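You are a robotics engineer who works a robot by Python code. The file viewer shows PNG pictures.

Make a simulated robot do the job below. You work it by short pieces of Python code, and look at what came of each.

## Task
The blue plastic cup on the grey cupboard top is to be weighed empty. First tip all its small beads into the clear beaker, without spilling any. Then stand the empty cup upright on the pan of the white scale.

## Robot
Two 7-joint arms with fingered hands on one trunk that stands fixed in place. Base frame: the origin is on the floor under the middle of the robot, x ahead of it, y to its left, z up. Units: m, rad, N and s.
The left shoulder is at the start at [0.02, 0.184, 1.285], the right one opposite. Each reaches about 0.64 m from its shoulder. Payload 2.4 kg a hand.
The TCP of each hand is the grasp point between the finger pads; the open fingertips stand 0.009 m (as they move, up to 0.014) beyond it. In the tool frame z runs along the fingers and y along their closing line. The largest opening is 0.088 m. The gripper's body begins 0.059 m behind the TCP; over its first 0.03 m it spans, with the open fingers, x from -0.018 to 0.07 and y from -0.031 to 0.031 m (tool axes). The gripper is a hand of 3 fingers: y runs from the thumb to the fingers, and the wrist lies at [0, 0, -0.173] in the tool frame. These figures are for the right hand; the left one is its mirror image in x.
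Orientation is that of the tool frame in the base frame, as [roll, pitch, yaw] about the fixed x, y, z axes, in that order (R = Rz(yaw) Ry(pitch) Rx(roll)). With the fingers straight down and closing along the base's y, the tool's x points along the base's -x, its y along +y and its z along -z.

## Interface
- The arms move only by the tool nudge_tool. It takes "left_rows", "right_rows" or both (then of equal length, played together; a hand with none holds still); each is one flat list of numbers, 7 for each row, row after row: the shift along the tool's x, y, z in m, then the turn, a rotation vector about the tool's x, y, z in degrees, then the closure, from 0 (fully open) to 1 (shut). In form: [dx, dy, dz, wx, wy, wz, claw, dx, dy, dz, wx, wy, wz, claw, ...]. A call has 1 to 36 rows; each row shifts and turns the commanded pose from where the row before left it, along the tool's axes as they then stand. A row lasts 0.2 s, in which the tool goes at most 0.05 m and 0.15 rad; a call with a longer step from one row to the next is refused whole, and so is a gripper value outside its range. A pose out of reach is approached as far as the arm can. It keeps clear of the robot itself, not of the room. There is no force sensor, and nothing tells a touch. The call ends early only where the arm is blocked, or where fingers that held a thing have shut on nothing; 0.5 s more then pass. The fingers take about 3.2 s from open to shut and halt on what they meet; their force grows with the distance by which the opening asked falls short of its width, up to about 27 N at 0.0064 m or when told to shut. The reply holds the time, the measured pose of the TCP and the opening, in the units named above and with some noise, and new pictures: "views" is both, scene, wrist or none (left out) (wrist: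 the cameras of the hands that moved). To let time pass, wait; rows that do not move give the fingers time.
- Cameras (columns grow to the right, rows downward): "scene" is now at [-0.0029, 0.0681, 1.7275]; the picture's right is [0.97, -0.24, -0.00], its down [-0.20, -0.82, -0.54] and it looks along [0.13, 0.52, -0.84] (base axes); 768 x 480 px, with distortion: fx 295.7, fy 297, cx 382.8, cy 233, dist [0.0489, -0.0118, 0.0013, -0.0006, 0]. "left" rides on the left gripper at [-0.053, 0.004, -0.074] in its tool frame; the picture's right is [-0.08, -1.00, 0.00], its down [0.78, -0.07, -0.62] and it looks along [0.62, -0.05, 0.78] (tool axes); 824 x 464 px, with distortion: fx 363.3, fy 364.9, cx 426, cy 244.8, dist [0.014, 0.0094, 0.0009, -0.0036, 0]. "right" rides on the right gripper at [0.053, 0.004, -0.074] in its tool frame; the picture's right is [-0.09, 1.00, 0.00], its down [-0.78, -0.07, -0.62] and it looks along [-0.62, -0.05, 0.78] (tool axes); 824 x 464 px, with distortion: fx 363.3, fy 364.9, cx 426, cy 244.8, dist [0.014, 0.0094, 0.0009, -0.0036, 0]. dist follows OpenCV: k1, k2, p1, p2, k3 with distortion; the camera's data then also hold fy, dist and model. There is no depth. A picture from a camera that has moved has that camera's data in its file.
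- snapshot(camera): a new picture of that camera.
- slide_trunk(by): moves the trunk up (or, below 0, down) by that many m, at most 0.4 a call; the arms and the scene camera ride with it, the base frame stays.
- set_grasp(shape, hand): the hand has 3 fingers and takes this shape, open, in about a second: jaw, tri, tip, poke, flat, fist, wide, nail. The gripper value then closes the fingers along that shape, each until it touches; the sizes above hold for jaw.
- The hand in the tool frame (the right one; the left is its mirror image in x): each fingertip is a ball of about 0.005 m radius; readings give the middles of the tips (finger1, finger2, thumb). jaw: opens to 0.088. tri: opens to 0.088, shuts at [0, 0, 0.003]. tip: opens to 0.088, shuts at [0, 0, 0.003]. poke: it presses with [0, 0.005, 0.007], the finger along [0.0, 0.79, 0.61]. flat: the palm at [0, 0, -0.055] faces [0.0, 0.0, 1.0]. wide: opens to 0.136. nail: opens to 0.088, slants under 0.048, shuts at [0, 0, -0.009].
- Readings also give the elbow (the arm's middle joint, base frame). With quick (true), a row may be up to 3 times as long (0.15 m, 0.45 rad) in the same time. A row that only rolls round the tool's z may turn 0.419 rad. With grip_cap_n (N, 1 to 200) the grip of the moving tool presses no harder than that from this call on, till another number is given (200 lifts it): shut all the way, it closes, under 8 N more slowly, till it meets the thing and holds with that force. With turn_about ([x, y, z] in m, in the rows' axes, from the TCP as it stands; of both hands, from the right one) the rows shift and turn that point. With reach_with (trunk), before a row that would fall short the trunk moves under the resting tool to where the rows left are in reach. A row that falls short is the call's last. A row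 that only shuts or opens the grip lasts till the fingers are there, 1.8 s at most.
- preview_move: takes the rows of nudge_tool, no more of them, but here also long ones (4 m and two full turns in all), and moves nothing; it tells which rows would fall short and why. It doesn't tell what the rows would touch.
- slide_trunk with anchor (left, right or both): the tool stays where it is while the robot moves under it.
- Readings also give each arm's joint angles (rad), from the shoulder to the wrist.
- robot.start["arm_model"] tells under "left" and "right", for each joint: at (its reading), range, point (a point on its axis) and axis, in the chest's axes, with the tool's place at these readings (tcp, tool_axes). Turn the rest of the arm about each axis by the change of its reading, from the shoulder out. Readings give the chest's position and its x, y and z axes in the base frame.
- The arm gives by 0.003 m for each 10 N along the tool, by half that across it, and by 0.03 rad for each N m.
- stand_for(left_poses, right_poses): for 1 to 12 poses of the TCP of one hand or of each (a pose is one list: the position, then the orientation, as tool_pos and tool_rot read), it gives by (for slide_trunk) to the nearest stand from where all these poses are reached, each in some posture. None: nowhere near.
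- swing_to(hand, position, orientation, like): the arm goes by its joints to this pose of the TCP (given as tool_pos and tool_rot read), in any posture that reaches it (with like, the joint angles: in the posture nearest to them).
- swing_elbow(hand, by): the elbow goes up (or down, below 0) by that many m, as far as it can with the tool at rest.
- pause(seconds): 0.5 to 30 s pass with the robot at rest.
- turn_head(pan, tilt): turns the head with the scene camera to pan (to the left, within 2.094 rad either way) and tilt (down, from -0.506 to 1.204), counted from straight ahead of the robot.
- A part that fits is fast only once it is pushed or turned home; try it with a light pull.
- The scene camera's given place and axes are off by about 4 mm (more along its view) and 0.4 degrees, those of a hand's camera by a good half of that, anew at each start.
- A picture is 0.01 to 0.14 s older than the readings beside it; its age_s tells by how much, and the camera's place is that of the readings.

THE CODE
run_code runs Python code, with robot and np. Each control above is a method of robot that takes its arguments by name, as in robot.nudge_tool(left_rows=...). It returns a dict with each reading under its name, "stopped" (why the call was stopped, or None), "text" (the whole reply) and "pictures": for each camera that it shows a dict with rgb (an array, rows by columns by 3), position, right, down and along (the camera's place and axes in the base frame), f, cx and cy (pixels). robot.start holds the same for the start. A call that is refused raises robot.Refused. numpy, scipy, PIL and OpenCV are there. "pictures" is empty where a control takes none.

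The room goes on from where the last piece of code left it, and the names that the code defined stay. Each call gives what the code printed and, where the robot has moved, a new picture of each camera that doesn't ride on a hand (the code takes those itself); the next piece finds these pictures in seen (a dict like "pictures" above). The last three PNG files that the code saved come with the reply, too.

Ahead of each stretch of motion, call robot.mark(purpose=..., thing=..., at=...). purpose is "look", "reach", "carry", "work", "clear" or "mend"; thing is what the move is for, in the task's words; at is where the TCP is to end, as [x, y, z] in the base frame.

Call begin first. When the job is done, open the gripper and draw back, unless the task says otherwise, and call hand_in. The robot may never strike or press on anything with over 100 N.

Request:
begin()

```text
The code runs in /workdir/runs/start0.
t: 0.0
left_tool_pos: [0.2317, 0.2868, 1.3481]
left_tool_rot: [-3.141, -0.001, -3.141]
left_grip_width: 0.088
left_shape: jaw
left_fingertips: [[-0.0074, 0.0485, 0.0029], [0.0085, 0.0487, 0.0028], [0.0003, -0.0502, 0.0028]]
left_joint angles: [2.96, -0.325, -0.836, 1.756, 0.353, -1.508, 0.721]
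left_elbow: [0.0789, 0.1269, 1.5105]
right_tool_pos: [0.2752, 0.012, 1.2865]
right_tool_rot: [-3.142, 0.0, -3.14]
right_grip_width: 0.088
right_shape: jaw
right_fingertips: [[0.009, 0.0494, 0.0039], [-0.0082, 0.0479, 0.0042], [0.0001, -0.0491, 0.0025]]
right_joint angles: [2.663, 0.009, 0.939, 1.545, -0.398, -1.325, -0.592]
right_elbow: [0.1431, -0.1667, 1.4894]
trunk travel left (down, up): [-0.498, 0.332]
chest position: [-0.0001, 0.0001, 1.2845]
chest axes: [[1.0, 0.0, -0.0002], [0.0, 1.0, -0.0001], [0.0002, 0.0001, 1.0]]
head pan, tilt: [1.33, 1.005]
at 0 s; pictures: scene
```

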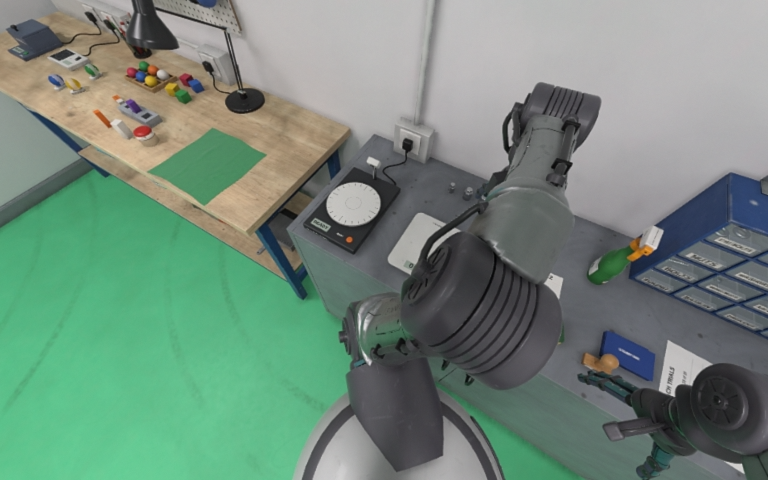

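```python
from PIL import Image
import json
s=robot.start
print({k:v for k,v in s.items() if k not in('pictures','text')})
def save(p,name,scale=1):
    im=Image.fromarray(np.asarray(p['rgb']).astype(np.uint8))
    if scale!=1: im=im.resize((int(im.width*scale),int(im.height*scale)),Image.LANCZOS)
    im.save(name)
P={}
for c in ['scene','left','right']:
    r=robot.snapshot(camera=c)
    p=r['pictures'][c]; P[c]=p
    print(c,{k:v for k,v in p.items() if k!='rgb'})
    save(p,c+'0.png',2)
```

```text
{'stopped': None, 't': 0.0, 'left_tool_pos': [0.2317, 0.2868, 1.3481], 'left_tool_rot': [-3.141, -0.001, -3.141], 'left_grip_width': 0.088, 'left_shape': 'jaw', 'left_fingertips': [[-0.0074, 0.0485, 0.0029], [0.0085, 0.0487, 0.0028], [0.0003, -0.0502, 0.0028]], 'left_joint angles': [2.96, -0.325, -0.836, 1.756, 0.353, -1.508, 0.721], 'left_elbow': [0.0789, 0.1269, 1.5105], 'right_tool_pos': [0.2752, 0.012, 1.2865], 'right_tool_rot': [-3.142, 0.0, -3.14], 'right_grip_width': 0.088, 'right_shape': 'jaw', 'right_fingertips': [[0.009, 0.0494, 0.0039], [-0.0082, 0.0479, 0.0042], [0.0001, -0.0491, 0.0025]], 'right_joint angles': [2.663, 0.009, 0.939, 1.545, -0.398, -1.325, -0.592], 'right_elbow': [0.1431, -0.1667, 1.4894], 'trunk travel left (down, up)': [-0.498, 0.332], 'chest position': [-0.0001, 0.0001, 1.2845], 'chest axes': [[1.0, 0.0, -0.0002], [0.0, 1.0, -0.0001], [0.0002, 0.0001, 1.0]], 'head pan, tilt': [1.33, 1.005], 'arm_model': {'left': {'at': [2.96008, -0.32393, -0.83636, 1.75615, 0.35203, -1.50814, 0.71995], 'range': [[-1.15192, 2.96706], [-0.40143, 2.56563], [-2.56563, 2.56563], [0.03491, 2.51327], [-2.86234, 2.86234], [-2.00713, 2.00713], [-3.00197, 3.00197]], 'point': [[0.0198, 0.1231, 0.0002], [0.0198, 0.1842, 0.0002], [0.032, 0.1614, 0.0672], [0.0791, 0.1265,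 0.2262], [0.1334, 0.1747, 0.2464], [0.2322, 0.2874, 0.237], [0.2322, 0.2874, 0.182]], 'axis': [[0.0, -1.0, -0.0001], [-0.9836, 0.0, 0.1804], [-0.171, 0.3184, -0.9324], [-0.6916, 0.6352, 0.3438], [-0.6582, -0.7503, 0.0622], [0.7517, -0.6595, 0.0003], [-0.0005, -0.0001, 1.0]], 'slides': [False, False, False, False, False, False, False], 'tcp': [0.2323, 0.2874, 0.0639], 'tool_axes': [[-1.0, 0.0002, -0.0005], [0.0002, 1.0, 0.0001], [0.0005, 0.0001, -1.0]]}, 'right': {'at': [2.66285, 0.00803, 0.93829, 1.54462, -0.39846, -1.32418, -0.59097], 'range': [[-1.15192, 2.96706], [-0.40143, 2.56563], [-2.56563, 2.56563], [0.03491, 2.51327], [-2.86234, 2.86234], [-2.00713, 2.00713], [-3.00197, 3.00197]], 'point': [[0.0198, -0.1233, 0.0002], [0.0198, -0.1844, 0.0002], [0.0528, -0.185, 0.0639], [0.1437, -0.1652, 0.2056], [0.1936, -0.109, 0.2118], [0.2746, 0.012, 0.1753], [0.2747, 0.012, 0.1203]], 'axis': [[0.0, -1.0, -0.0001], [0.8877, 0.0, -0.4605], [0.4605, -0.0081, 0.8876], [-0.7137, 0.5911, 0.3757], [0.5396, 0.806, -0.2431], [0.8311, -0.5561, 0.0008], [0.0012, 0.0003, -1.0]], 'slides': [False, False, False, False, False, False, False], 'tcp': [0.2748, 0.0121, 0.0022], 'tool_axes': [[-1.0, -0.0013, -0.0012], [-0.0013, 1.0, 0.0003], [0.0012, 0.0003, -1.0]]}}}
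scene {'position': array([-0.0029,  0.0681,  1.7275]), 'right': array([ 9.71e-01, -2.39e-01, -2.00e-04]), 'down': array([-0.2019, -0.8199, -0.5358]), 'along': array([ 0.1279,  0.5203, -0.8444]), 'f': 295.7, 'cx': 382.8, 'cy': 233.0, 'fy': 297.0, 'dist': array([ 0.0489, -0.0118,  0.0013, -0.0006,  0.    ]), 'model': 'radial', 'age_s': 0.037}
left {'position': array([0.2857, 0.2927, 1.4218]), 'right': array([ 0.0841, -0.9964, -0.001 ]), 'down': array([-0.7817, -0.0666,  0.62  ]), 'along': array([-0.6179, -0.0513, -0.7846]), 'f': 363.3, 'cx': 426.0, 'cy': 244.8, 'fy': 364.9, 'dist': array([ 0.014 ,  0.0094,  0.0009, -0.0036,  0.    ]), 'model': 'radial', 'age_s': 0.055}
right {'position': array([0.221 , 0.0152, 1.3613]), 'right': array([0.0838, 0.9965, 0.0019]), 'down': array([ 0.7813, -0.0669,  0.6205]), 'along': array([ 0.6185, -0.0505, -0.7842]), 'f': 363.3, 'cx': 426.0, 'cy': 244.8, 'fy': 364.9, 'dist': array([ 0.014 ,  0.0094,  0.0009, -0.0036,  0.    ]), 'model': 'radial', 'age_s': 0.032}
at 0 s; pictures: scene0.png, left0.png, right0.png
```

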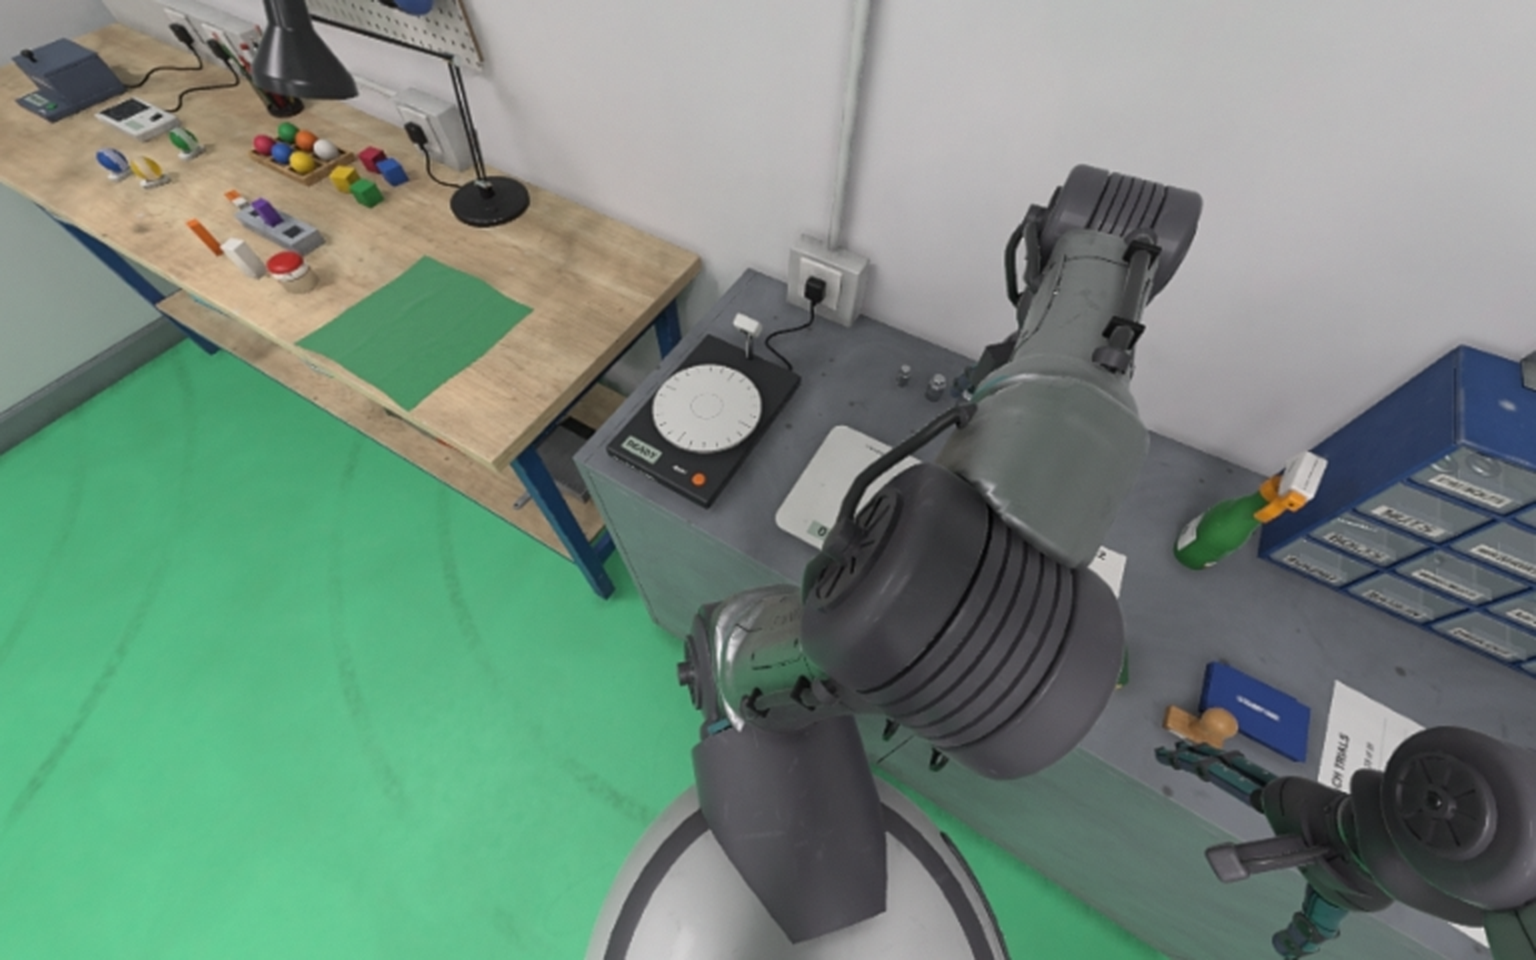

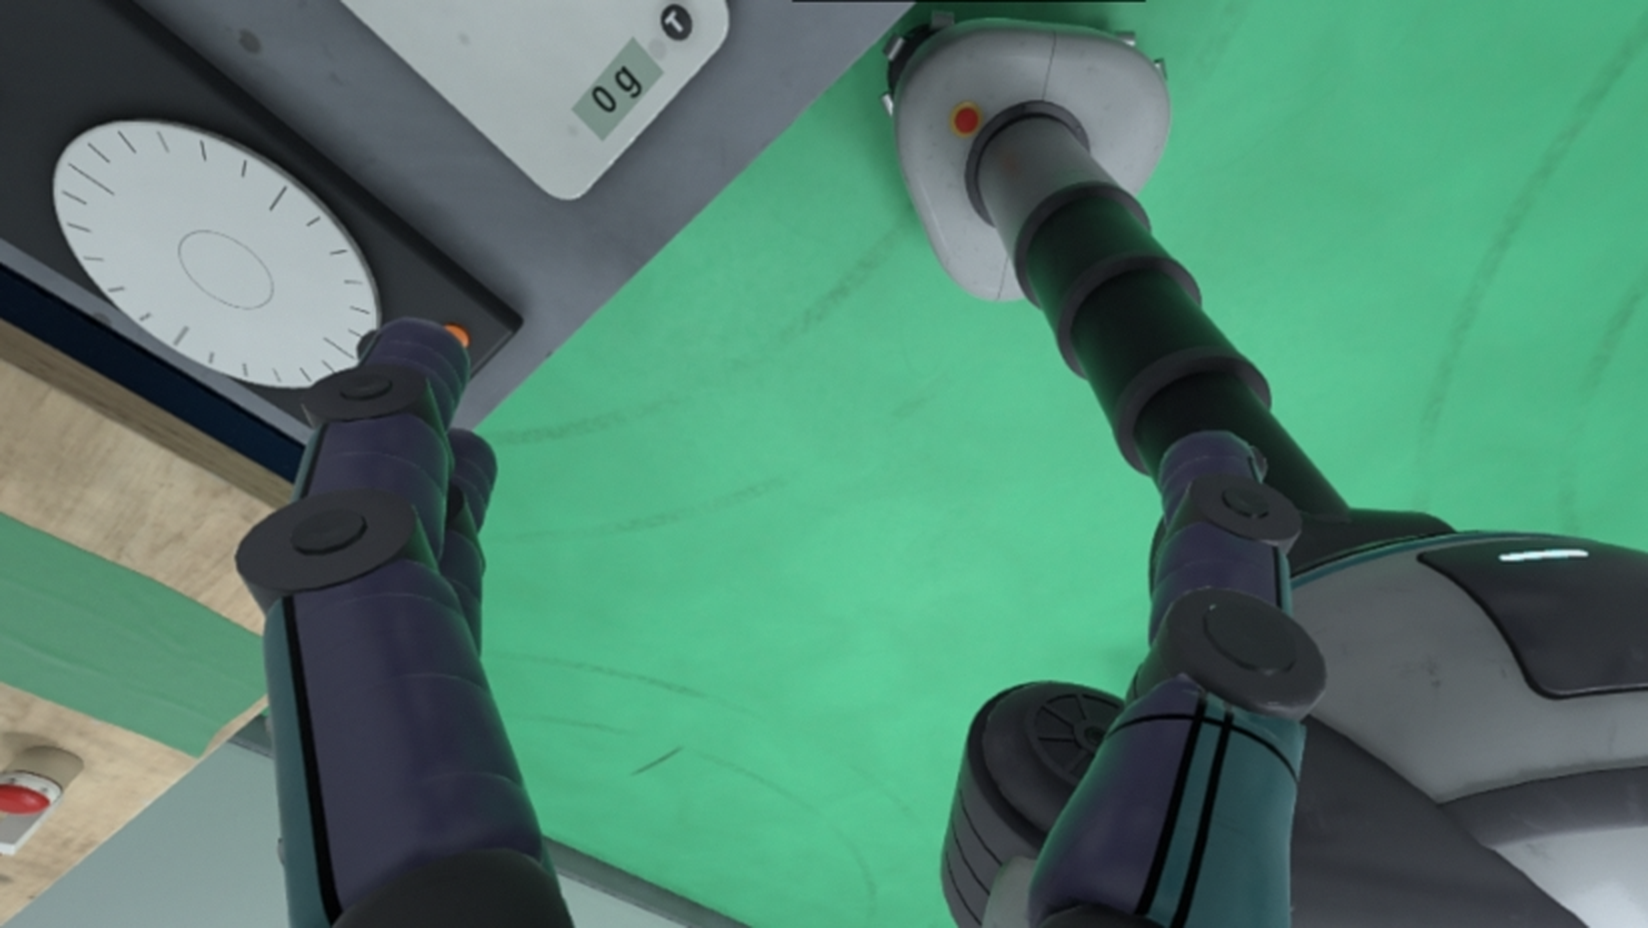

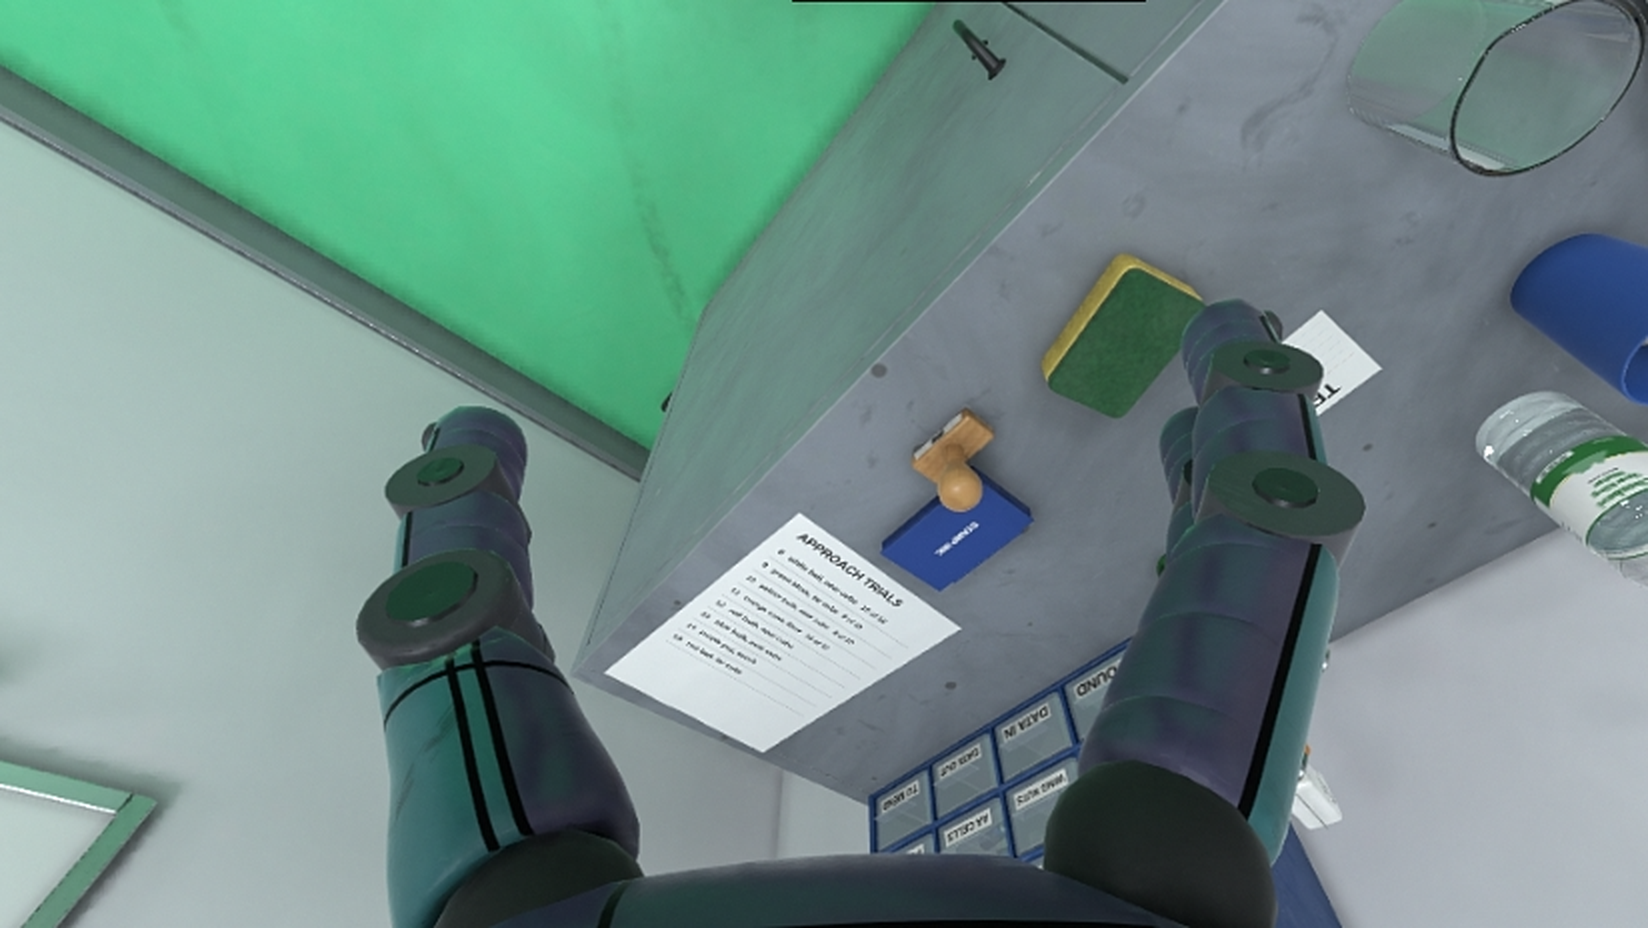

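```python
import cv2
from scipy.spatial.transform import Rotation as Ro
from scipy.optimize import least_squares
np.set_printoptions(precision=4,suppress=True,linewidth=160)
def K(p): return np.array([[p['f'],0,p['cx']],[0,p.get('fy',p['f']),p['cy']],[0,0,1.]])
def Rc(p):
    M=np.array([p['right'],p['down'],p['along']],float).T
    u,_,v=np.linalg.svd(M); return u@v
def ray(p,uv):
    n=cv2.undistortPoints(np.array([[uv]],float),K(p),np.array(p['dist'],float))[0,0]
    d=Rc(p)@np.array([n[0],n[1],1]); return np.array(p['position'],float),d/np.linalg.norm(d)
def proj(p,X):
    X=np.atleast_2d(np.array(X,float)); Xc=(X-np.array(p['position']))@Rc(p)
    return cv2.projectPoints(Xc,np.zeros(3),np.zeros(3),K(p),np.array(p['dist'],float))[0][:,0]
def onz(p,uv,z):
    o,d=ray(p,uv); return o+d*(z-o[2])/d[2]
def tri(obs):
    A=np.zeros((3,3));b=np.zeros(3);rs=[ray(p,uv) for p,uv in obs]
    for o,d in rs:
        M=np.eye(3)-np.outer(d,d);A+=M;b+=M@o
    X=np.linalg.solve(A,b)
    return X,[round(float(np.linalg.norm(np.cross(X-o,d))),4) for o,d in rs]
h=lambda x,y:((x-0.5)/2,(y-0.5)/2)
S,L,Rr=P['scene'],P['left'],P['right']
print('knob',tri([(S,h(1218,725)),(Rr,h(960,487))]))
print('paper',tri([(S,h(1336,681)),(Rr,h(960,628))]))
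print('button',tri([(S,h(699,480)),(L,h(455,336))]))
print('dial',tri([(S,h(707,406)),(L,h(226,269))]))
print('scalecorner',tri([(S,h(778,520)),(L,h(568,198))]))
print('0',tri([(S,h(822,531)),(L,h(604,99))]))
print('spot',tri([(S,h(1400,672)),(Rr,h(951,686))]))
```

```text
knob (array([0.5548, 0.0664, 0.9444]), [0.001, 0.001])
paper (array([0.8074, 0.0791, 0.8589]), [0.0003, 0.0003])
button (array([0.0096, 0.5695, 0.9163]), [0.0005, 0.0005])
dial (array([0.0497, 0.7092, 0.9212]), [0.0003, 0.0003])
scalecorner (array([0.116 , 0.4736, 0.9072]), [0.0004, 0.0004])
0 (array([0.178 , 0.4424, 0.9015]), [0.0001, 0.0001])
spot (array([0.8908, 0.0694, 0.868 ]), [0.001, 0.001])
at 0 s; pictures: none, as the robot has not moved
```

```python
def crop(p,box,name,s=4):
    im=Image.fromarray(np.asarray(p['rgb']).astype(np.uint8)).crop(box)
    im.resize((im.width*s,im.height*s),Image.BICUBIC).save(name)
print('spot2',tri([(S,h(1168,793)),(Rr,h(879,370))]))
print('pad corner',tri([(S,h(1213,662)),(Rr,h(1032,517))]),tri([(S,h(1310,706)),(Rr,h(942,590))]))
for z in (0.86,0.87,0.88):
    print(z)
    print(' beaker base left',onz(Rr,h(1347,80),z),onz(Rr,h(1410,65),z))
    print(' cup base',onz(Rr,h(1511,290),z),onz(Rr,h(1560,275),z))
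    print(' bottle',onz(Rr,h(1525,430),z))
    print(' edge',onz(Rr,h(1225,0),z),onz(Rr,h(575,675),z),onz(L,h(915,5),z),onz(L,h(480,425),z),onz(S,h(574,458),z),onz(S,h(1240,840),z))
    print(' back',onz(S,h(750,270),z),onz(S,h(1230,462),z),onz(Rr,h(1340,638),z),onz(Rr,h(1560,530),z))
crop(S,(480,240,768,480),'a.png',4)
crop(Rr,(560,0,824,320),'b.png',4)
```

```text
spot2 (array([0.4685, 0.0143, 0.9194]), [0.0016, 0.0016])
pad corner (array([0.6447, 0.1371, 0.8805]), [0.0013, 0.0013]) (array([0.7472, 0.06  , 0.8618]), [0.0005, 0.0005])
0.86
 beaker base left [0.3277 0.3087 0.86  ] [0.3233 0.343  0.86  ]
 cup base [0.4749 0.4699 0.86  ] [0.4666 0.498  0.86  ]
 bottle [0.6007 0.5382 0.86  ]
 edge [0.2801 0.2258 0.86  ] [ 0.8454 -0.3393  0.86  ] [0.2416 0.2485 0.86  ] [-0.1101  0.601   0.86  ] [-0.1925  0.6999  0.86  ] [ 0.5587 -0.0512  0.86  ]
 back [0.2155 1.1033 0.86  ] [0.8995 0.423  0.86  ] [0.8548 0.4748 0.86  ] [0.7165 0.6211 0.86  ]
0.87
 beaker base left [0.3255 0.3028 0.87  ] [0.3213 0.3365 0.87  ]
 cup base [0.4698 0.4608 0.87  ] [0.4617 0.4883 0.87  ]
 bottle [0.5931 0.5277 0.87  ]
 edge [0.2789 0.2216 0.87  ] [ 0.833  -0.3323  0.87  ] [0.2423 0.2492 0.87  ] [-0.1031  0.5955  0.87  ] [-0.1904  0.6926  0.87  ] [ 0.5523 -0.0499  0.87  ]
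 back [0.213  1.0913 0.87  ] [0.8891 0.419  0.87  ] [0.8421 0.4656 0.87  ] [0.7066 0.609  0.87  ]
0.88
 beaker base left [0.3234 0.297  0.88  ] [0.3193 0.3299 0.88  ]
 cup base [0.4647 0.4518 0.88  ] [0.4568 0.4787 0.88  ]
 bottle [0.5855 0.5173 0.88  ]
 edge [0.2777 0.2174 0.88  ] [ 0.8205 -0.3252  0.88  ] [0.2431 0.25   0.88  ] [-0.096  0.59   0.88 ] [-0.1882  0.6853  0.88  ] [ 0.5458 -0.0485  0.88  ]
 back [0.2105 1.0794 0.88  ] [0.8787 0.4149 0.88  ] [0.8295 0.4565 0.88  ] [0.6967 0.597  0.88  ]
at 0 s; pictures: a.png, b.png
```

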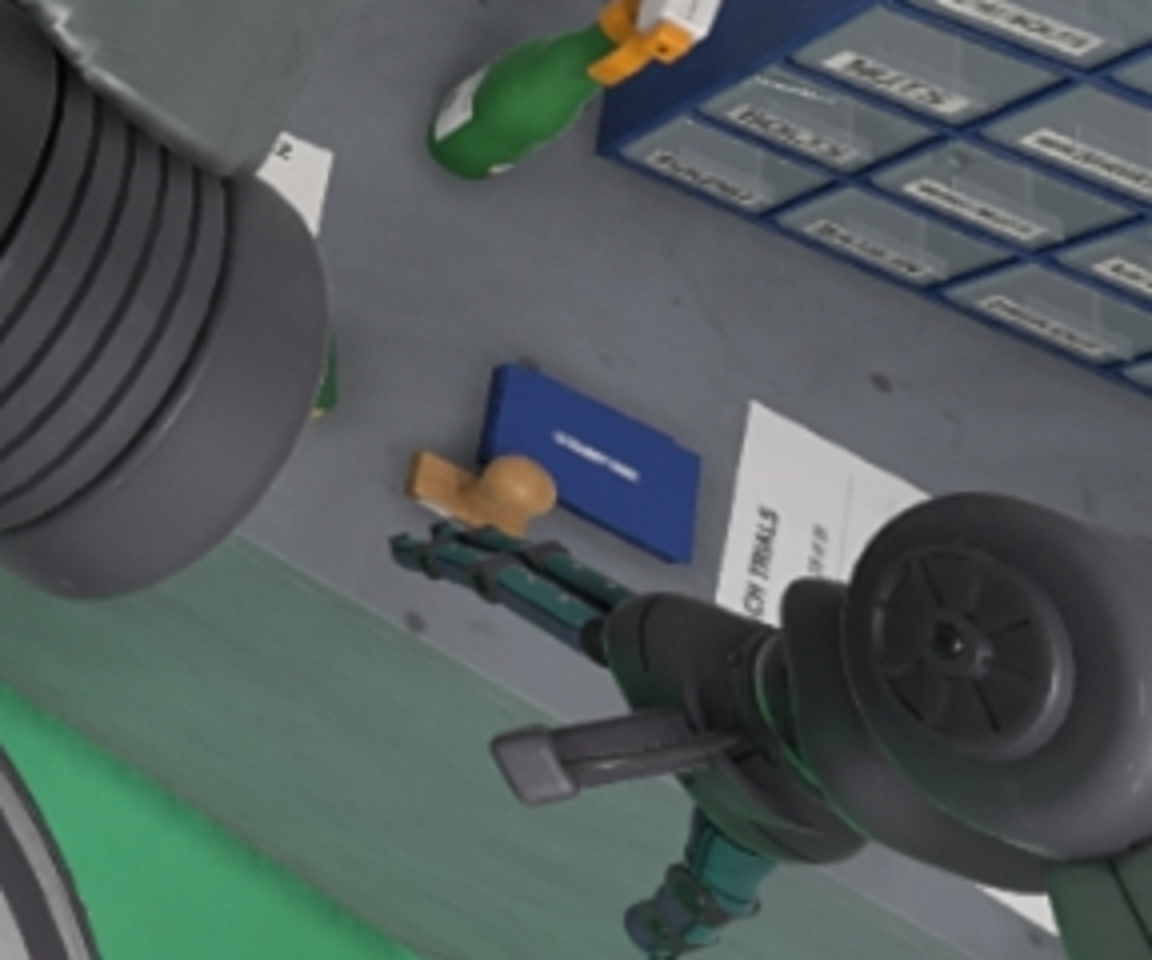

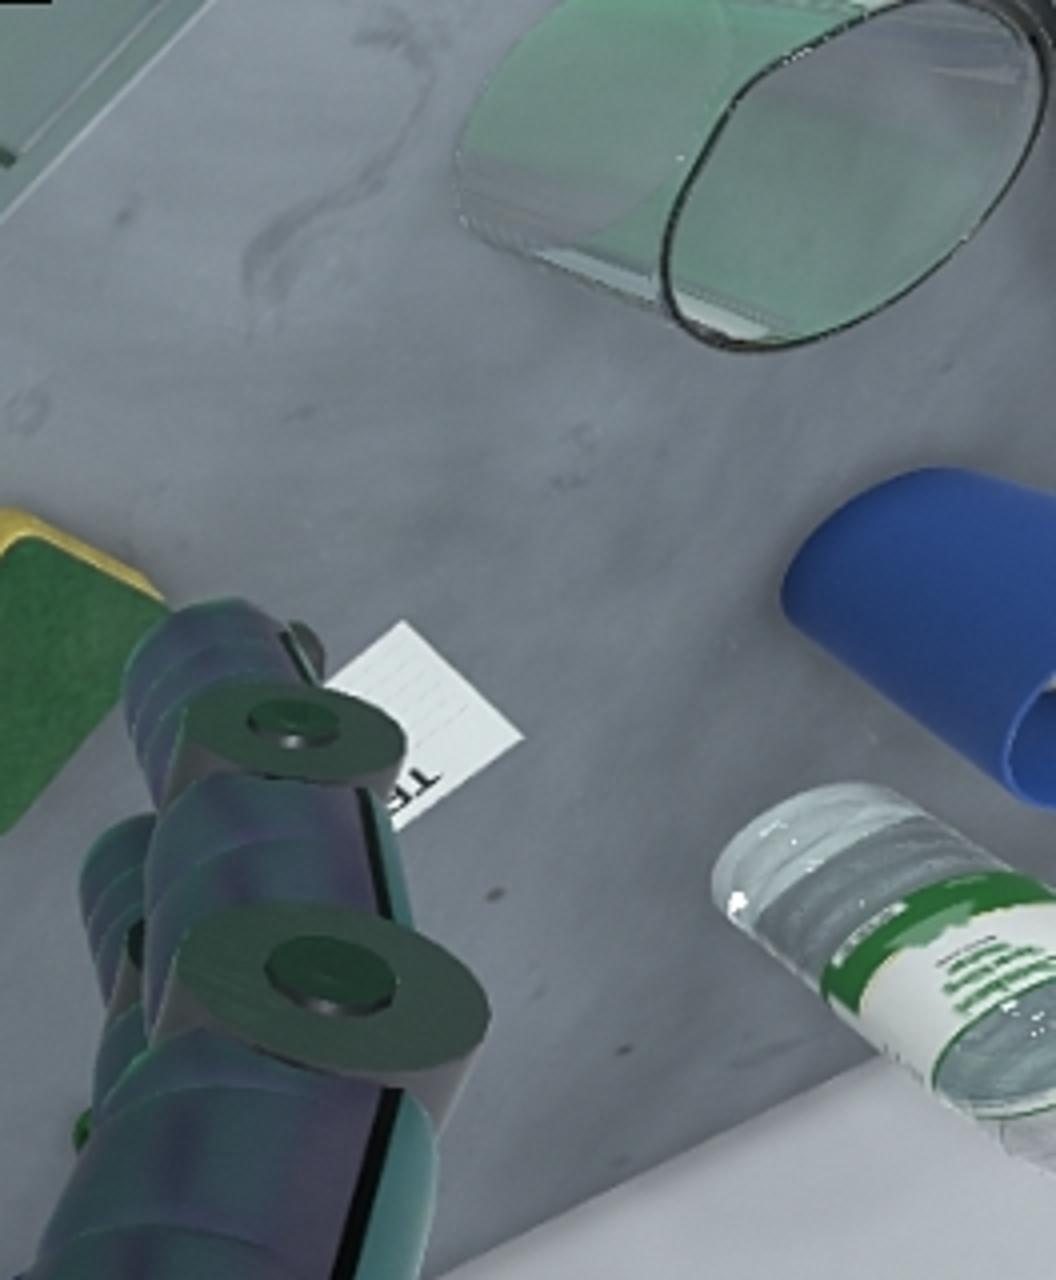

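```python
ZT=0.881
def uv_(X): X=np.array(X); return np.array([(X[0]+X[1])/2**.5,(X[1]-X[0])/2**.5]+list(X[2:]))
def xy_(U): U=np.array(U); return np.array([(U[0]-U[1])/2**.5,(U[1]+U[0])/2**.5]+list(U[2:]))
def circ(c,r,z,n=360):
    a=np.linspace(0,2*np.pi,n); return np.c_[c[0]+r*np.cos(a),c[1]+r*np.sin(a),np.full(n,z)]
def dcurve(pts,C):
    C=C.astype(np.float32); return np.array([cv2.pointPolygonTest(C,(float(a),float(b)),True) for a,b in pts])
def hull(p,*cs): return cv2.convexHull(proj(p,np.vstack(cs)).astype(np.float32))[:,0]
cb=lambda pts:[(560+(x+.5)/4-.5,(y+.5)/4-.5) for x,y in pts]
rim=cb([(666,265),(680,190),(735,100),(800,52),(880,8),(1030,35),(1046,90),(1020,170),(965,240),(880,310),(750,348),(690,327)])
sil=cb([(456,160),(480,85),(540,10),(462,220),(560,272),(640,308)])
def f(x):
    top=circ(x[:2],x[2],ZT+x[3]);bot=circ(x[:2],x[2],ZT)
    return np.r_[dcurve(rim,proj(Rr,top)),dcurve(sil,hull(Rr,top,bot))]
r=least_squares(f,[.32,.345,.045,.1],diff_step=1e-3);print('beaker',r.x,r.fun,uv_(r.x[:2]))
rim=cb([(1003,760),(1020,715),(1050,678),(1020,795),(1050,808)])
sil=cb([(781,595),(800,545),(860,490),(935,467),(1000,478),(1050,492),(795,625),(900,705),(980,765)])
def f(x):
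    top=circ(x[:2],x[2],ZT+x[3]);bot=circ(x[:2],x[4],ZT)
    return np.r_[dcurve(rim,proj(Rr,top)),dcurve(sil,hull(Rr,top,bot))]
r=least_squares(f,[.457,.485,.036,.1,.03],diff_step=1e-3);print('cup',r.x,r.fun,uv_(r.x[:2]))
for nm,p,pt in [('sc',S,(778,520)),('sc far',S,(838,425)),('sc',L,(568,198)),('sc r',L,(728,25)),('T',L,(676,21)),('disp',L,(617,90)),('w1',S,(903,382)),('w2',S,(934,395))]:
    print(nm,uv_(onz(p,h(*pt),0.903)))
AM=s['arm_model']['left']
AT=np.array(AM['at']);PT=np.array(AM['point']);AX=np.array(AM['axis']);AX/=np.linalg.norm(AX,axis=1)[:,None];RG=np.array(AM['range'])
T0=np.array(AM['tcp']);R0=np.array(AM['tool_axes']).T
def fk(q,cz=1.2845,full=False):
    R=np.eye(3);t=np.zeros(3);pts=[]
    for i in range(7):
        pts.append(R@PT[i]+t+[0,0,cz])
        Ri=cv2.Rodrigues(AX[i]*(q[i]-AT[i]))[0]
        t=t+R@(PT[i]-Ri@PT[i]);R=R@Ri
    o=(R@T0+t+[0,0,cz],R@R0)
    return o+(np.array(pts),) if full else o
print(fk(np.zeros(7),full=True))
```

```text
beaker [0.3165 0.331  0.0357 0.0957] [ 0.0972 -0.9766 -2.1257 -0.014   0.5258  2.2805 -0.6034 -1.6536 -1.1994 -1.2943 -0.1551 -0.0647  0.7725 -0.2156 -0.9842  0.4189  1.6337  0.7588] [0.4578 0.0103]
cup [0.4574 0.4789 0.0377 0.1033 0.029 ] [-0.3873  0.0795  0.3069  0.0598  0.1541  0.1836  0.0361 -0.3509  0.2638 -0.1356 -0.0038 -0.0167 -0.1061  0.0155] [0.6621 0.0152]
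sc [0.419  0.2543 0.903 ]
sc far [0.6302 0.2587 0.903 ]
sc [0.4167 0.2545 0.903 ]
sc r [0.4156 0.0973 0.903 ]
T [0.4369 0.1197 0.903 ]
disp [0.4365 0.1761 0.903 ]
w1 [0.7762 0.2025 0.903 ]
w2 [0.7769 0.1431 0.903 ]
(array([0.0199, 0.1842, 0.6516]), array([[ 0.0001,  1.    ,  0.0001],
       [ 1.    , -0.0001, -0.    ],
       [-0.    ,  0.0001, -1.    ]]), array([[ 0.0198,  0.1231,  1.2847],
       [ 0.0198,  0.1842,  1.2847],
       [ 0.0199,  0.1843,  1.2129],
       [-0.0063,  0.1842,  1.0455],
       [ 0.0199,  0.1842,  0.9748],
       [ 0.0199,  0.1843,  0.8247],
       [ 0.0199,  0.1843,  0.7697]]))
at 0 s; pictures: none, as the robot has not moved
```

```python
def Rtool(head,pitch):
    hd,p=np.radians([head,pitch])
    z=np.array([np.cos(hd)*np.cos(p),np.sin(hd)*np.cos(p),-np.sin(p)]);y=np.array([-np.sin(hd),np.cos(hd),0]);return np.c_[np.cross(y,z),y,z]
def Rtilt(head,t):
    hd=np.radians(head);return Ro.from_rotvec(np.radians(t)*np.array([np.cos(hd),np.sin(hd),0])).as_matrix()
rpy=lambda R:list(Ro.from_matrix(R).as_euler('xyz'))
def ik(p,R,q0,cz,w=0.003):
    def f(q):
        a,B=fk(q,cz);return np.r_[a-p,0.2*Ro.from_matrix(B@R.T).as_rotvec(),w*(q-q0)]
    r=least_squares(f,np.clip(q0,RG[:,0]+.02,RG[:,1]-.02),bounds=(RG[:,0]+.01,RG[:,1]-.01))
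    return r.x,np.linalg.norm(r.fun[:6])
al=20
poses=[('pre',[.29,.479,1.08],Rtool(0,al)),('near',[.38,.479,.96],Rtool(0,al)),('grasp',[.457,.479,.937],Rtool(0,al)),('lift',[.43,.47,1.0],Rtool(0,al)),('p0',[.3165,.41,1.0],Rtilt(0,40)@Rtool(0,al)),('p90',[.3165,.39,1.025],Rtilt(0,90)@Rtool(0,al)),('p125',[.3165,.36,1.045],Rtilt(0,125)@Rtool(0,al)),('up',[.29,.45,1.02],Rtilt(15,40)@Rtool(15,al)),('place',[.264,.513,.96],Rtool(30,al))]
for cz in (1.2,1.16):
  for q0 in ([.3,.9,-.3,1.5,0,0.5,0],[1.2,1.2,-1.0,1.5,0,-.8,0.7]):
    print(cz,q0);q=np.array(q0)
    for n,p,R in poses:
        q,e=ik(np.array(p),R,q,cz);print(' ',n,q.round(2),round(e,4),'elbow',fk(q,cz,True)[2][3])
print(robot.stand_for(left_poses=[list(p)+rpy(R) for n,p,R in poses])['text'])
```

```text
1.2 [0.3, 0.9, -0.3, 1.5, 0, 0.5, 0]
  pre [ 2.12  0.55 -1.11  1.85 -1.01  1.66  2.21] 0.0002 elbow [0.1898 0.3286 1.2905]
  near [ 1.61  0.6  -0.63  1.3  -0.72  1.37  2.25] 0.0001 elbow [0.2094 0.3317 1.1858]
  grasp [ 1.31  0.59 -0.5   0.68 -0.67  1.01  2.5 ] 0.0002 elbow [0.1997 0.327  1.1285]
  lift [ 1.71  0.49 -0.7   1.25 -0.72  1.23  2.39] 0.0001 elbow [0.224  0.3113 1.2087]
  p0 [ 1.62  0.16 -0.8   2.08 -0.18  1.8   1.57] 0.0001 elbow [0.2537 0.2406 1.1944]
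  p90 [ 1.48 -0.06 -0.76  2.15  0.37  1.9   0.94] 0.0001 elbow [0.2571 0.1875 1.1601]
  p125 [ 1.38 -0.2  -0.78  2.16  0.69  1.99  0.5 ] 0.0 elbow [0.2499 0.1547 1.136 ]
  up [ 1.77  0.24 -0.79  2.17 -0.13  1.67  1.55] 0.0001 elbow [0.2466 0.2601 1.2276]
  place [ 1.72  0.65 -0.66  1.82 -0.36  1.49  2.09] 0.0001 elbow [0.2016 0.3417 1.2068]
1.2 [1.2, 1.2, -1.0, 1.5, 0, -0.8, 0.7]
  pre [ 2.47  0.7  -1.05  1.84  1.89 -1.35 -1.07] 0.0003 elbow [0.1344 0.3558 1.324 ]
  near [ 1.73  0.77 -0.43  1.3   2.2  -1.21 -1.04] 0.0001 elbow [0.1861 0.3582 1.2033]
  grasp [ 1.35  0.67 -0.27  0.68  2.27 -0.95 -0.72] 0.0002 elbow [0.1937 0.3375 1.1354]
  lift [ 1.82  0.62 -0.52  1.25  2.25 -1.11 -0.89] 0.0001 elbow [0.2063 0.3343 1.2243]
  p0 [ 1.79  0.33 -0.68  2.08  2.78 -1.74 -1.82] 0.0001 elbow [0.2398 0.2779 1.2275]
  p90 [ 1.87  0.53 -0.41  2.15  2.85 -1.94 -2.99] 0.0017 elbow [0.2185 0.3149 1.2373]
  p125 [ 1.85  0.21 -0.78  2.2   2.85 -2.   -2.99] 0.0745 elbow [0.2462 0.2524 1.2451]
  up [ 2.15  0.65 -0.63  2.17  2.74 -1.52 -2.14] 0.0001 elbow [0.1833 0.3408 1.2818]
  place [ 2.13  1.04 -0.56  1.82  2.51 -1.25 -1.5 ] 0.0001 elbow [0.1238 0.3977 1.2389]
1.16 [0.3, 0.9, -0.3, 1.5, 0, 0.5, 0]
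  pre [ 2.2   0.46 -1.24  1.88 -1.05  1.69  2.32] 0.0002 elbow [0.19   0.3123 1.2723]
  near [ 1.75  0.54 -0.76  1.43 -0.75  1.4   2.3 ] 0.0001 elbow [0.2159 0.3226 1.1774]
  grasp [ 1.52  0.53 -0.63  0.93 -0.69  1.1   2.5 ] 0.0001 elbow [0.2168 0.3191 1.13  ]
  lift [ 1.84  0.43 -0.81  1.36 -0.76  1.26  2.45] 0.0001 elbow [0.2263 0.3017 1.1985]
  p0 [ 1.73  0.1  -0.91  2.19 -0.26  1.81  1.64] 0.0001 elbow [0.2552 0.229  1.1821]
  p90 [ 1.57 -0.12 -0.88  2.28  0.32  1.89  1.04] 0.0001 elbow [0.2596 0.1745 1.1425]
  p125 [ 1.45 -0.26 -0.89  2.29  0.65  1.96  0.61] 0.0 elbow [0.2523 0.1415 1.1152]
  up [ 1.87  0.16 -0.93  2.27 -0.21  1.65  1.63] 0.0001 elbow [0.2467 0.2432 1.2145]
  place [ 1.87  0.58 -0.81  1.94 -0.41  1.49  2.15] 0.0001 elbow [0.2059 0.3316 1.1997]
1.16 [1.2, 1.2, -1.0, 1.5, 0, -0.8, 0.7]
  pre [ 2.59  0.6  -1.14  1.88  1.83 -1.33 -0.97] 0.0002 elbow [0.1261 0.3384 1.3113]
  near [ 1.96  0.75 -0.55  1.43  2.13 -1.18 -1.03] 0.0001 elbow [0.1812 0.3577 1.2021]
  grasp [ 1.61  0.67 -0.36  0.93  2.2  -0.98 -0.78] 0.0001 elbow [0.2027 0.3397 1.1435]
  lift [ 2.01  0.6  -0.59  1.36  2.16 -1.07 -0.86] 0.0001 elbow [0.1999 0.3322 1.22  ]
  p0 [ 1.96  0.3  -0.78  2.19  2.69 -1.7  -1.81] 0.0001 elbow [0.2327 0.2733 1.2283]
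  p90 [ 2.05  0.45 -0.53  2.28  2.85 -1.9  -2.94] 0.0002 elbow [0.216  0.3008 1.2364]
  p125 [ 1.97  0.13 -0.85  2.33  2.85 -2.   -2.99] 0.0613 elbow [0.2427 0.2352 1.2354]
  up [ 2.32  0.54 -0.76  2.27  2.71 -1.45 -2.08] 0.0001 elbow [0.1751 0.3236 1.2801]
  place [ 2.37  0.94 -0.78  1.94  2.5  -1.22 -1.47] 0.0001 elbow [0.121  0.3885 1.2373]
by: -0.2
at 0 s; pictures: scene
```

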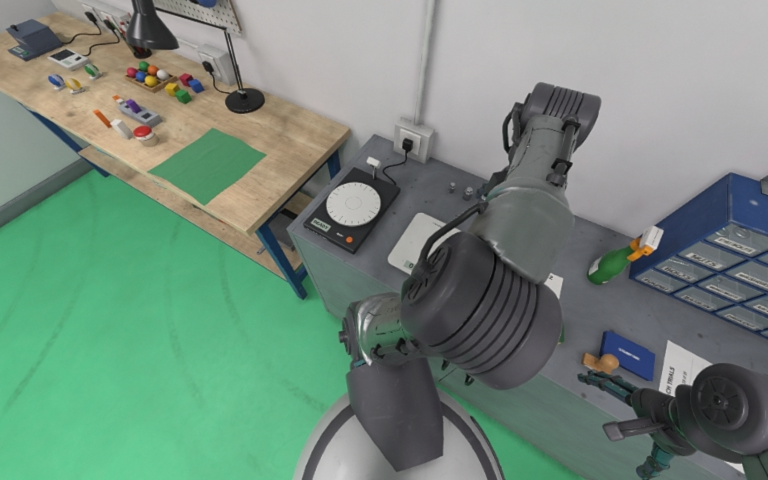

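```python
def ik2(p,R,q0,cz):
    def f(q):
        a,B,pts=fk(q,cz,True);return np.r_[a-p,0.2*Ro.from_matrix(B@R.T).as_rotvec(),0.001*(q-q0),0.05*(pts[3][2]-(cz-0.09))]
    r=least_squares(f,np.clip(q0,RG[:,0]+.02,RG[:,1]-.02),bounds=(RG[:,0]+.01,RG[:,1]-.01))
    return r.x,np.linalg.norm(r.fun[:6])
rng=np.random.default_rng(0)
cz=1.16
sols=[]
for i in range(40):
    q,e=ik2(np.array(poses[0][1]),poses[0][2],rng.uniform(RG[:,0],RG[:,1]),cz)
    q,e=ik2(np.array(poses[0][1]),poses[0][2],q,cz)
    if e<1e-3 and not any(np.abs(q-x).max()<.4 for x in sols): sols.append(q)
for q in sols:
    print('---')
    for n,p,R in poses:
        q,e=ik2(np.array(p),R,q,cz);print(' ',n,q.round(2),round(e,4),'elbow',fk(q,cz,True)[2][3])
```

```text
---
  pre [ 2.96  0.74 -1.11  1.87 -1.51  0.99  2.11] 0.0006 elbow [0.0608 0.363  1.3159]
  near [ 2.3   1.56  0.2   1.43 -1.98  0.31  2.01] 0.0005 elbow [0.0434 0.4233 1.147 ]
  grasp [ 1.05  1.19  1.54  0.93 -2.47  0.33  2.51] 0.0001 elbow [0.1178 0.3965 1.1032]
  lift [ 1.11  1.47  1.65  1.36 -2.85  0.12  2.85] 0.0003 elbow [0.0663 0.4194 1.1396]
  p0 [ 2.38  2.31  0.65  2.19 -2.85 -0.49  1.59] 0.0003 elbow [-0.0684  0.3716  1.0376]
  p90 [ 2.59  2.56  0.63  2.25 -2.85 -0.45  0.5 ] 0.0251 elbow [-0.0627  0.3293  0.9868]
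  p125 [ 2.58  2.56  0.6   2.24 -2.85 -0.21 -0.11] 0.0405 elbow [-0.0644  0.3288  0.9873]
  up [ 2.53  2.5   0.76  2.27 -2.85 -0.77  1.46] 0.0006 elbow [-0.0683  0.3422  1.0015]
  place [ 2.3   2.38  0.77  1.94 -2.85 -0.44  2.35] 0.0002 elbow [-0.0873  0.3624  1.0389]
---
  pre [ 1.03  2.12  1.72  1.88 -2.85  0.24  2.94] 0.0006 elbow [-0.0661  0.4018  1.2169]
  near [ 0.81  1.56  1.71  1.43 -2.02  0.3   2.04] 0.0002 elbow [0.0423 0.4233 1.1442]
  grasp [ 0.85  1.18  1.88  0.93 -2.85  0.29  2.75] 0.0001 elbow [0.1112 0.3958 1.0909]
  lift [ 1.1   1.47  1.66  1.36 -2.85  0.12  2.85] 0.0003 elbow [0.0663 0.4194 1.1395]
  p0 [ 2.38  2.31  0.65  2.19 -2.85 -0.49  1.59] 0.0003 elbow [-0.0684  0.3716  1.0376]
  p90 [ 2.59  2.56  0.63  2.25 -2.85 -0.45  0.5 ] 0.0251 elbow [-0.0627  0.3293  0.9868]
  p125 [ 2.58  2.56  0.6   2.24 -2.85 -0.21 -0.11] 0.0405 elbow [-0.0644  0.3288  0.9873]
  up [ 2.53  2.5   0.76  2.27 -2.85 -0.77  1.46] 0.0006 elbow [-0.0683  0.3422  1.0015]
  place [ 2.3   2.38  0.77  1.94 -2.85 -0.44  2.35] 0.0002 elbow [-0.0873  0.3624  1.0389]
---
  pre [ 2.31  2.21  1.2   1.88 -1.48 -0.77  1.14] 0.0 elbow [-0.0647  0.3907  1.07  ]
  near [ 2.8   2.    0.26  1.43 -1.11 -0.3   0.66] 0.0 elbow [0.0126 0.4047 1.0641]
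  grasp [ 2.96  1.95  0.    1.44 -1.34 -0.13  0.95] 0.0606 elbow [0.0294 0.4067 1.069 ]
  lift [ 2.96  1.77  0.    1.48 -1.3  -0.16  1.1 ] 0.0186 elbow [0.0369 0.4188 1.1094]
  p0 [ 2.15  2.13  0.7   2.19 -0.09  0.46 -1.01] 0.0001 elbow [-0.0642  0.3957  1.082 ]
  p90 [ 2.25  2.12  0.45  2.28 -0.74  0.76 -1.37] 0.0 elbow [-0.0544  0.3947  1.0701]
  p125 [ 2.31  2.06  0.29  2.29 -1.09  0.89 -1.72] 0.0 elbow [-0.0421  0.3986  1.0702]
  up [ 2.18  2.24  0.8   2.27  0.01  0.71 -1.1 ] 0.0 elbow [-0.0793  0.3838  1.0694]
  place [ 2.16  2.28  0.76  1.94  0.04  0.41 -0.42] 0.0 elbow [-0.0875  0.3781  1.0663]
---
  pre [ 0.68  0.42 -1.86  1.88  0.72  2.   -2.46] 0.0001 elbow [0.156  0.3055 1.0031]
  near [ 0.82  0.21 -1.71  1.43  0.43  1.58 -2.99] 0.0002 elbow [0.189  0.2589 1.0062]
  grasp [ 0.83  0.34 -1.93  0.93  0.54  1.16 -2.99] 0.0002 elbow [0.1861 0.2862 1.0193]
  lift [ 1.04  0.18 -1.73  1.36  0.21  1.51 -2.99] 0.0001 elbow [0.2208 0.2529 1.0471]
  p0 [ 0.16 -0.01 -2.11  2.19  0.74  1.27 -2.99] 0.0002 elbow [0.0708 0.204  0.9258]
  p90 [-0.4   0.32 -2.56  2.28  0.25  0.48 -2.88] 0.0006 elbow [-0.0467  0.2741  0.9471]
  p125 [-0.58  0.44 -2.56  2.32 -0.09  0.22 -2.99] 0.0246 elbow [-0.0769  0.299   0.9721]
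  up [-0.93  0.88 -2.35  2.27  0.04  0.71 -1.16] 0.0 elbow [-0.0795  0.3806  1.0628]
  place [-0.98  0.86 -2.38  1.94  0.05  0.41 -0.42] 0.0 elbow [-0.0875  0.3779  1.0659]
---
  pre [ 2.31  2.21  1.2   1.88  1.66  0.77 -2.  ] 0.0 elbow [-0.0647  0.3907  1.07  ]
  near [ 2.8   2.    0.26  1.43  2.04  0.3  -2.48] 0.0 elbow [0.0126 0.4047 1.064 ]
  grasp [ 2.96  1.95 -0.    1.44  1.82  0.12 -2.2 ] 0.0606 elbow [0.0294 0.4067 1.069 ]
  lift [ 2.96  1.77  0.    1.48  1.84  0.16 -2.05] 0.0186 elbow [0.0369 0.4188 1.1094]
  p0 [ 0.42  1.87  1.91  2.19  2.39 -0.8  -2.99] 0.0008 elbow [0.0088 0.4201 1.2066]
  p90 [-1.01  2.56  2.56  2.25  2.66 -1.85 -2.99] 0.0184 elbow [0.1935 0.3285 1.2435]
  p125 [-1.14  2.56  2.43  1.99  2.6  -2.   -2.99] 0.1136 elbow [0.2008 0.3307 1.2211]
  up [-0.78  2.56  2.38  2.26  2.69 -1.43 -2.14] 0.0008 elbow [0.1664 0.3314 1.2818]
  place [-1.14  2.46  2.36  1.94  2.65 -1.43 -1.13] 0.0002 elbow [0.1859 0.3493 1.2156]
---
  pre [-0.83  0.93 -1.94  1.88 -1.48 -0.77  1.14] 0.0 elbow [-0.0647  0.3907  1.07  ]
  near [-1.14  1.53 -2.56  1.47  0.99 -0.23 -1.01] 0.0068 elbow [0.033  0.4238 1.1422]
  grasp [-1.14  1.76 -2.56  1.39  1.37 -0.08 -1.21] 0.059 elbow [0.0828 0.4164 1.165 ]
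  lift [-1.14  1.73 -2.54  1.36  1.09 -0.21 -0.95] 0.0001 elbow [0.0775 0.4179 1.1628]
  p0 [-0.92  0.96 -2.46  2.19  0.02  0.46 -1.17] 0.0 elbow [-0.0666  0.3896  1.0691]
  p90 [-1.14  1.2  -2.56  2.29 -0.78  0.89 -1.17] 0.0032 elbow [-0.0382  0.4122  1.1096]
  p125 [-1.14  1.18 -2.56  2.34 -0.98  0.9  -1.66] 0.0193 elbow [-0.0416  0.411   1.1081]
  up [-0.97  0.91 -2.34  2.27  0.    0.71 -1.1 ] 0.0 elbow [-0.0792  0.3843  1.0704]
  place [-0.99  0.87 -2.38  1.94  0.04  0.41 -0.42] 0.0 elbow [-0.0875  0.3782  1.0664]
---
  pre [ 1.8   0.36 -1.38  1.88 -0.71  2.    2.58] 0.0005 elbow [0.2299 0.2927 1.2048]
  near [ 1.21  0.23 -1.31  1.43 -0.05  1.66  2.88] 0.0 elbow [0.2298 0.2637 1.0735]
  grasp [ 1.18  0.32 -1.32  0.93 -0.04  1.25  2.92] 0.0 elbow [0.22   0.2829 1.0702]
  lift [ 1.32  0.18 -1.41  1.36 -0.13  1.52  2.99] 0.0001 elbow [0.2423 0.2527 1.0993]
  p0 [ 1.21 -0.17 -1.29  2.19  0.19  1.83  2.28] 0.0 elbow [0.242  0.1692 1.069 ]
  p90 [ 1.21 -0.33 -1.18  2.28  0.57  1.7   1.44] 0.0 elbow [0.2354 0.1287 1.0689]
  p125 [ 1.25 -0.39 -1.08  2.29  0.8   1.8   0.8 ] 0.0 elbow [0.2339 0.1143 1.0753]
  up [ 1.22 -0.15 -1.34  2.27  0.17  1.66  2.4 ] 0.0 elbow [0.2439 0.1733 1.0731]
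  place [ 1.22  0.16 -1.16  1.94  0.09  1.62  2.93] 0.0 elbow [0.2344 0.2461 1.0706]
---
  pre [ 2.96  0.74 -1.11  1.87  1.63 -0.99 -1.03] 0.0006 elbow [0.0608 0.3631 1.3159]
  near [ 2.29  1.56  0.21  1.43  1.16 -0.32 -1.13] 0.0005 elbow [0.0435 0.4233 1.1471]
  grasp [ 1.05  1.19  1.54  0.93  0.67 -0.33 -0.63] 0.0001 elbow [0.1178 0.3965 1.1031]
  lift [ 0.35  1.4   2.56  1.35 -0.8  -0.15  0.65] 0.0002 elbow [0.0592 0.4177 1.1171]
  p0 [ 2.12  2.11  0.71  2.19 -0.13  0.46 -0.95] 0.0 elbow [-0.0631  0.3979  1.0869]
  p90 [ 2.25  2.12  0.46  2.28 -0.74  0.76 -1.37] 0.0 elbow [-0.0543  0.3948  1.0704]
  p125 [ 2.31  2.06  0.29  2.29 -1.09  0.89 -1.72] 0.0 elbow [-0.0421  0.3986  1.0702]
  up [ 2.18  2.24  0.8   2.27  0.01  0.71 -1.1 ] 0.0 elbow [-0.0793  0.3838  1.0694]
  place [ 2.16  2.28  0.76  1.94  0.04  0.41 -0.42] 0.0 elbow [-0.0875  0.3781  1.0663]
---
  pre [-0.83  0.93 -1.94  1.88  1.66  0.77 -2.  ] 0.0 elbow [-0.0647  0.3907  1.07  ]
  near [-1.14  1.53 -2.56  1.47  1.   -0.23 -1.02] 0.0068 elbow [0.0329 0.4238 1.1422]
  grasp [-1.14  1.76 -2.56  1.39  1.37 -0.08 -1.21] 0.059 elbow [0.0828 0.4164 1.165 ]
  lift [-1.14  1.73 -2.54  1.36  1.09 -0.21 -0.95] 0.0001 elbow [0.0775 0.4179 1.1628]
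  p0 [-0.92  0.96 -2.46  2.19  0.02  0.46 -1.17] 0.0 elbow [-0.0666  0.3896  1.0691]
  p90 [-1.14  1.2  -2.56  2.29 -0.78  0.89 -1.17] 0.0032 elbow [-0.0382  0.4122  1.1096]
  p125 [-1.14  1.18 -2.56  2.34 -0.98  0.9  -1.66] 0.0193 elbow [-0.0416  0.411   1.1081]
  up [-0.97  0.91 -2.34  2.27  0.    0.71 -1.1 ] 0.0 elbow [-0.0792  0.3843  1.0704]
  place [-0.99  0.87 -2.38  1.94  0.04  0.41 -0.42] 0.0 elbow [-0.0875  0.3782  1.0664]
at 0 s; pictures: none, as the robot has not moved
```

```python
def rows_from(p,R,path):
    out=[]
    for pn,Rn,c in path:
        pn=np.array(pn,float)
        out+=list(R.T@(pn-p))+list(np.degrees(Ro.from_matrix(R.T@Rn).as_rotvec()))+[c];p,R=pn,Rn
    return [float(x) for x in out]
p_s=np.array(s['left_tool_pos']);R_s=Ro.from_euler('xyz',s['left_tool_rot']).as_matrix()
for dz in (0.10,0.15,0.2):
    path=[(np.array(p)+[0,0,dz],R,0) for n,p,R in poses]
    r=robot.preview_move(left_rows=rows_from(p_s,R_s,path));print(dz,r['text'])
print(r.keys())
for n,p,R in poses: print(n,robot.stand_for(left_poses=[list(p)+rpy(R)])['text'])
```

```text
0.1 left hand would fall short: row 7, 8 (row 7: joint 5, 7 at its end (1 is at the shoulder); short by 0.034 m and 0.576 rad; another posture of the arm reaches the last pose; with reach_with the robot looks for a place from which the rows are in reach)
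left fingertips at the last pose, as now bent (base frame): [[0.246, 0.559, 1.067], [0.241, 0.556, 1.052], [0.293, 0.472, 1.06]]
0.15 left hand would fall short: row 7, 8 (row 7: joint 5, 7 at its end (1 is at the shoulder); short by 0.03 m and 0.489 rad; another posture of the arm reaches the last pose; with reach_with the robot looks for a place from which the rows are in reach)
left fingertips at the last pose, as now bent (base frame): [[0.246, 0.559, 1.117], [0.241, 0.556, 1.102], [0.293, 0.472, 1.11]]
0.2 left hand would fall short: row 7, 8 (row 7: joint 5, 7 at its end (1 is at the shoulder); short by 0.023 m and 0.367 rad; another posture of the arm reaches the last pose; with reach_with the robot looks for a place from which the rows are in reach)
left fingertips at the last pose, as now bent (base frame): [[0.246, 0.559, 1.167], [0.241, 0.556, 1.152], [0.293, 0.472, 1.16]]
dict_keys(['stopped', 'text', 'left hand would fall short', 'left fingertips at the last pose, as now bent (base frame)', 'pictures'])
pre by: 0.0
near by: -0.2
grasp by: -0.3
lift by: -0.2
p0 by: 0.0
p90 by: 0.0
p125 by: 0.0
up by: 0.0
place by: -0.1
at 0 s; pictures: scene
```

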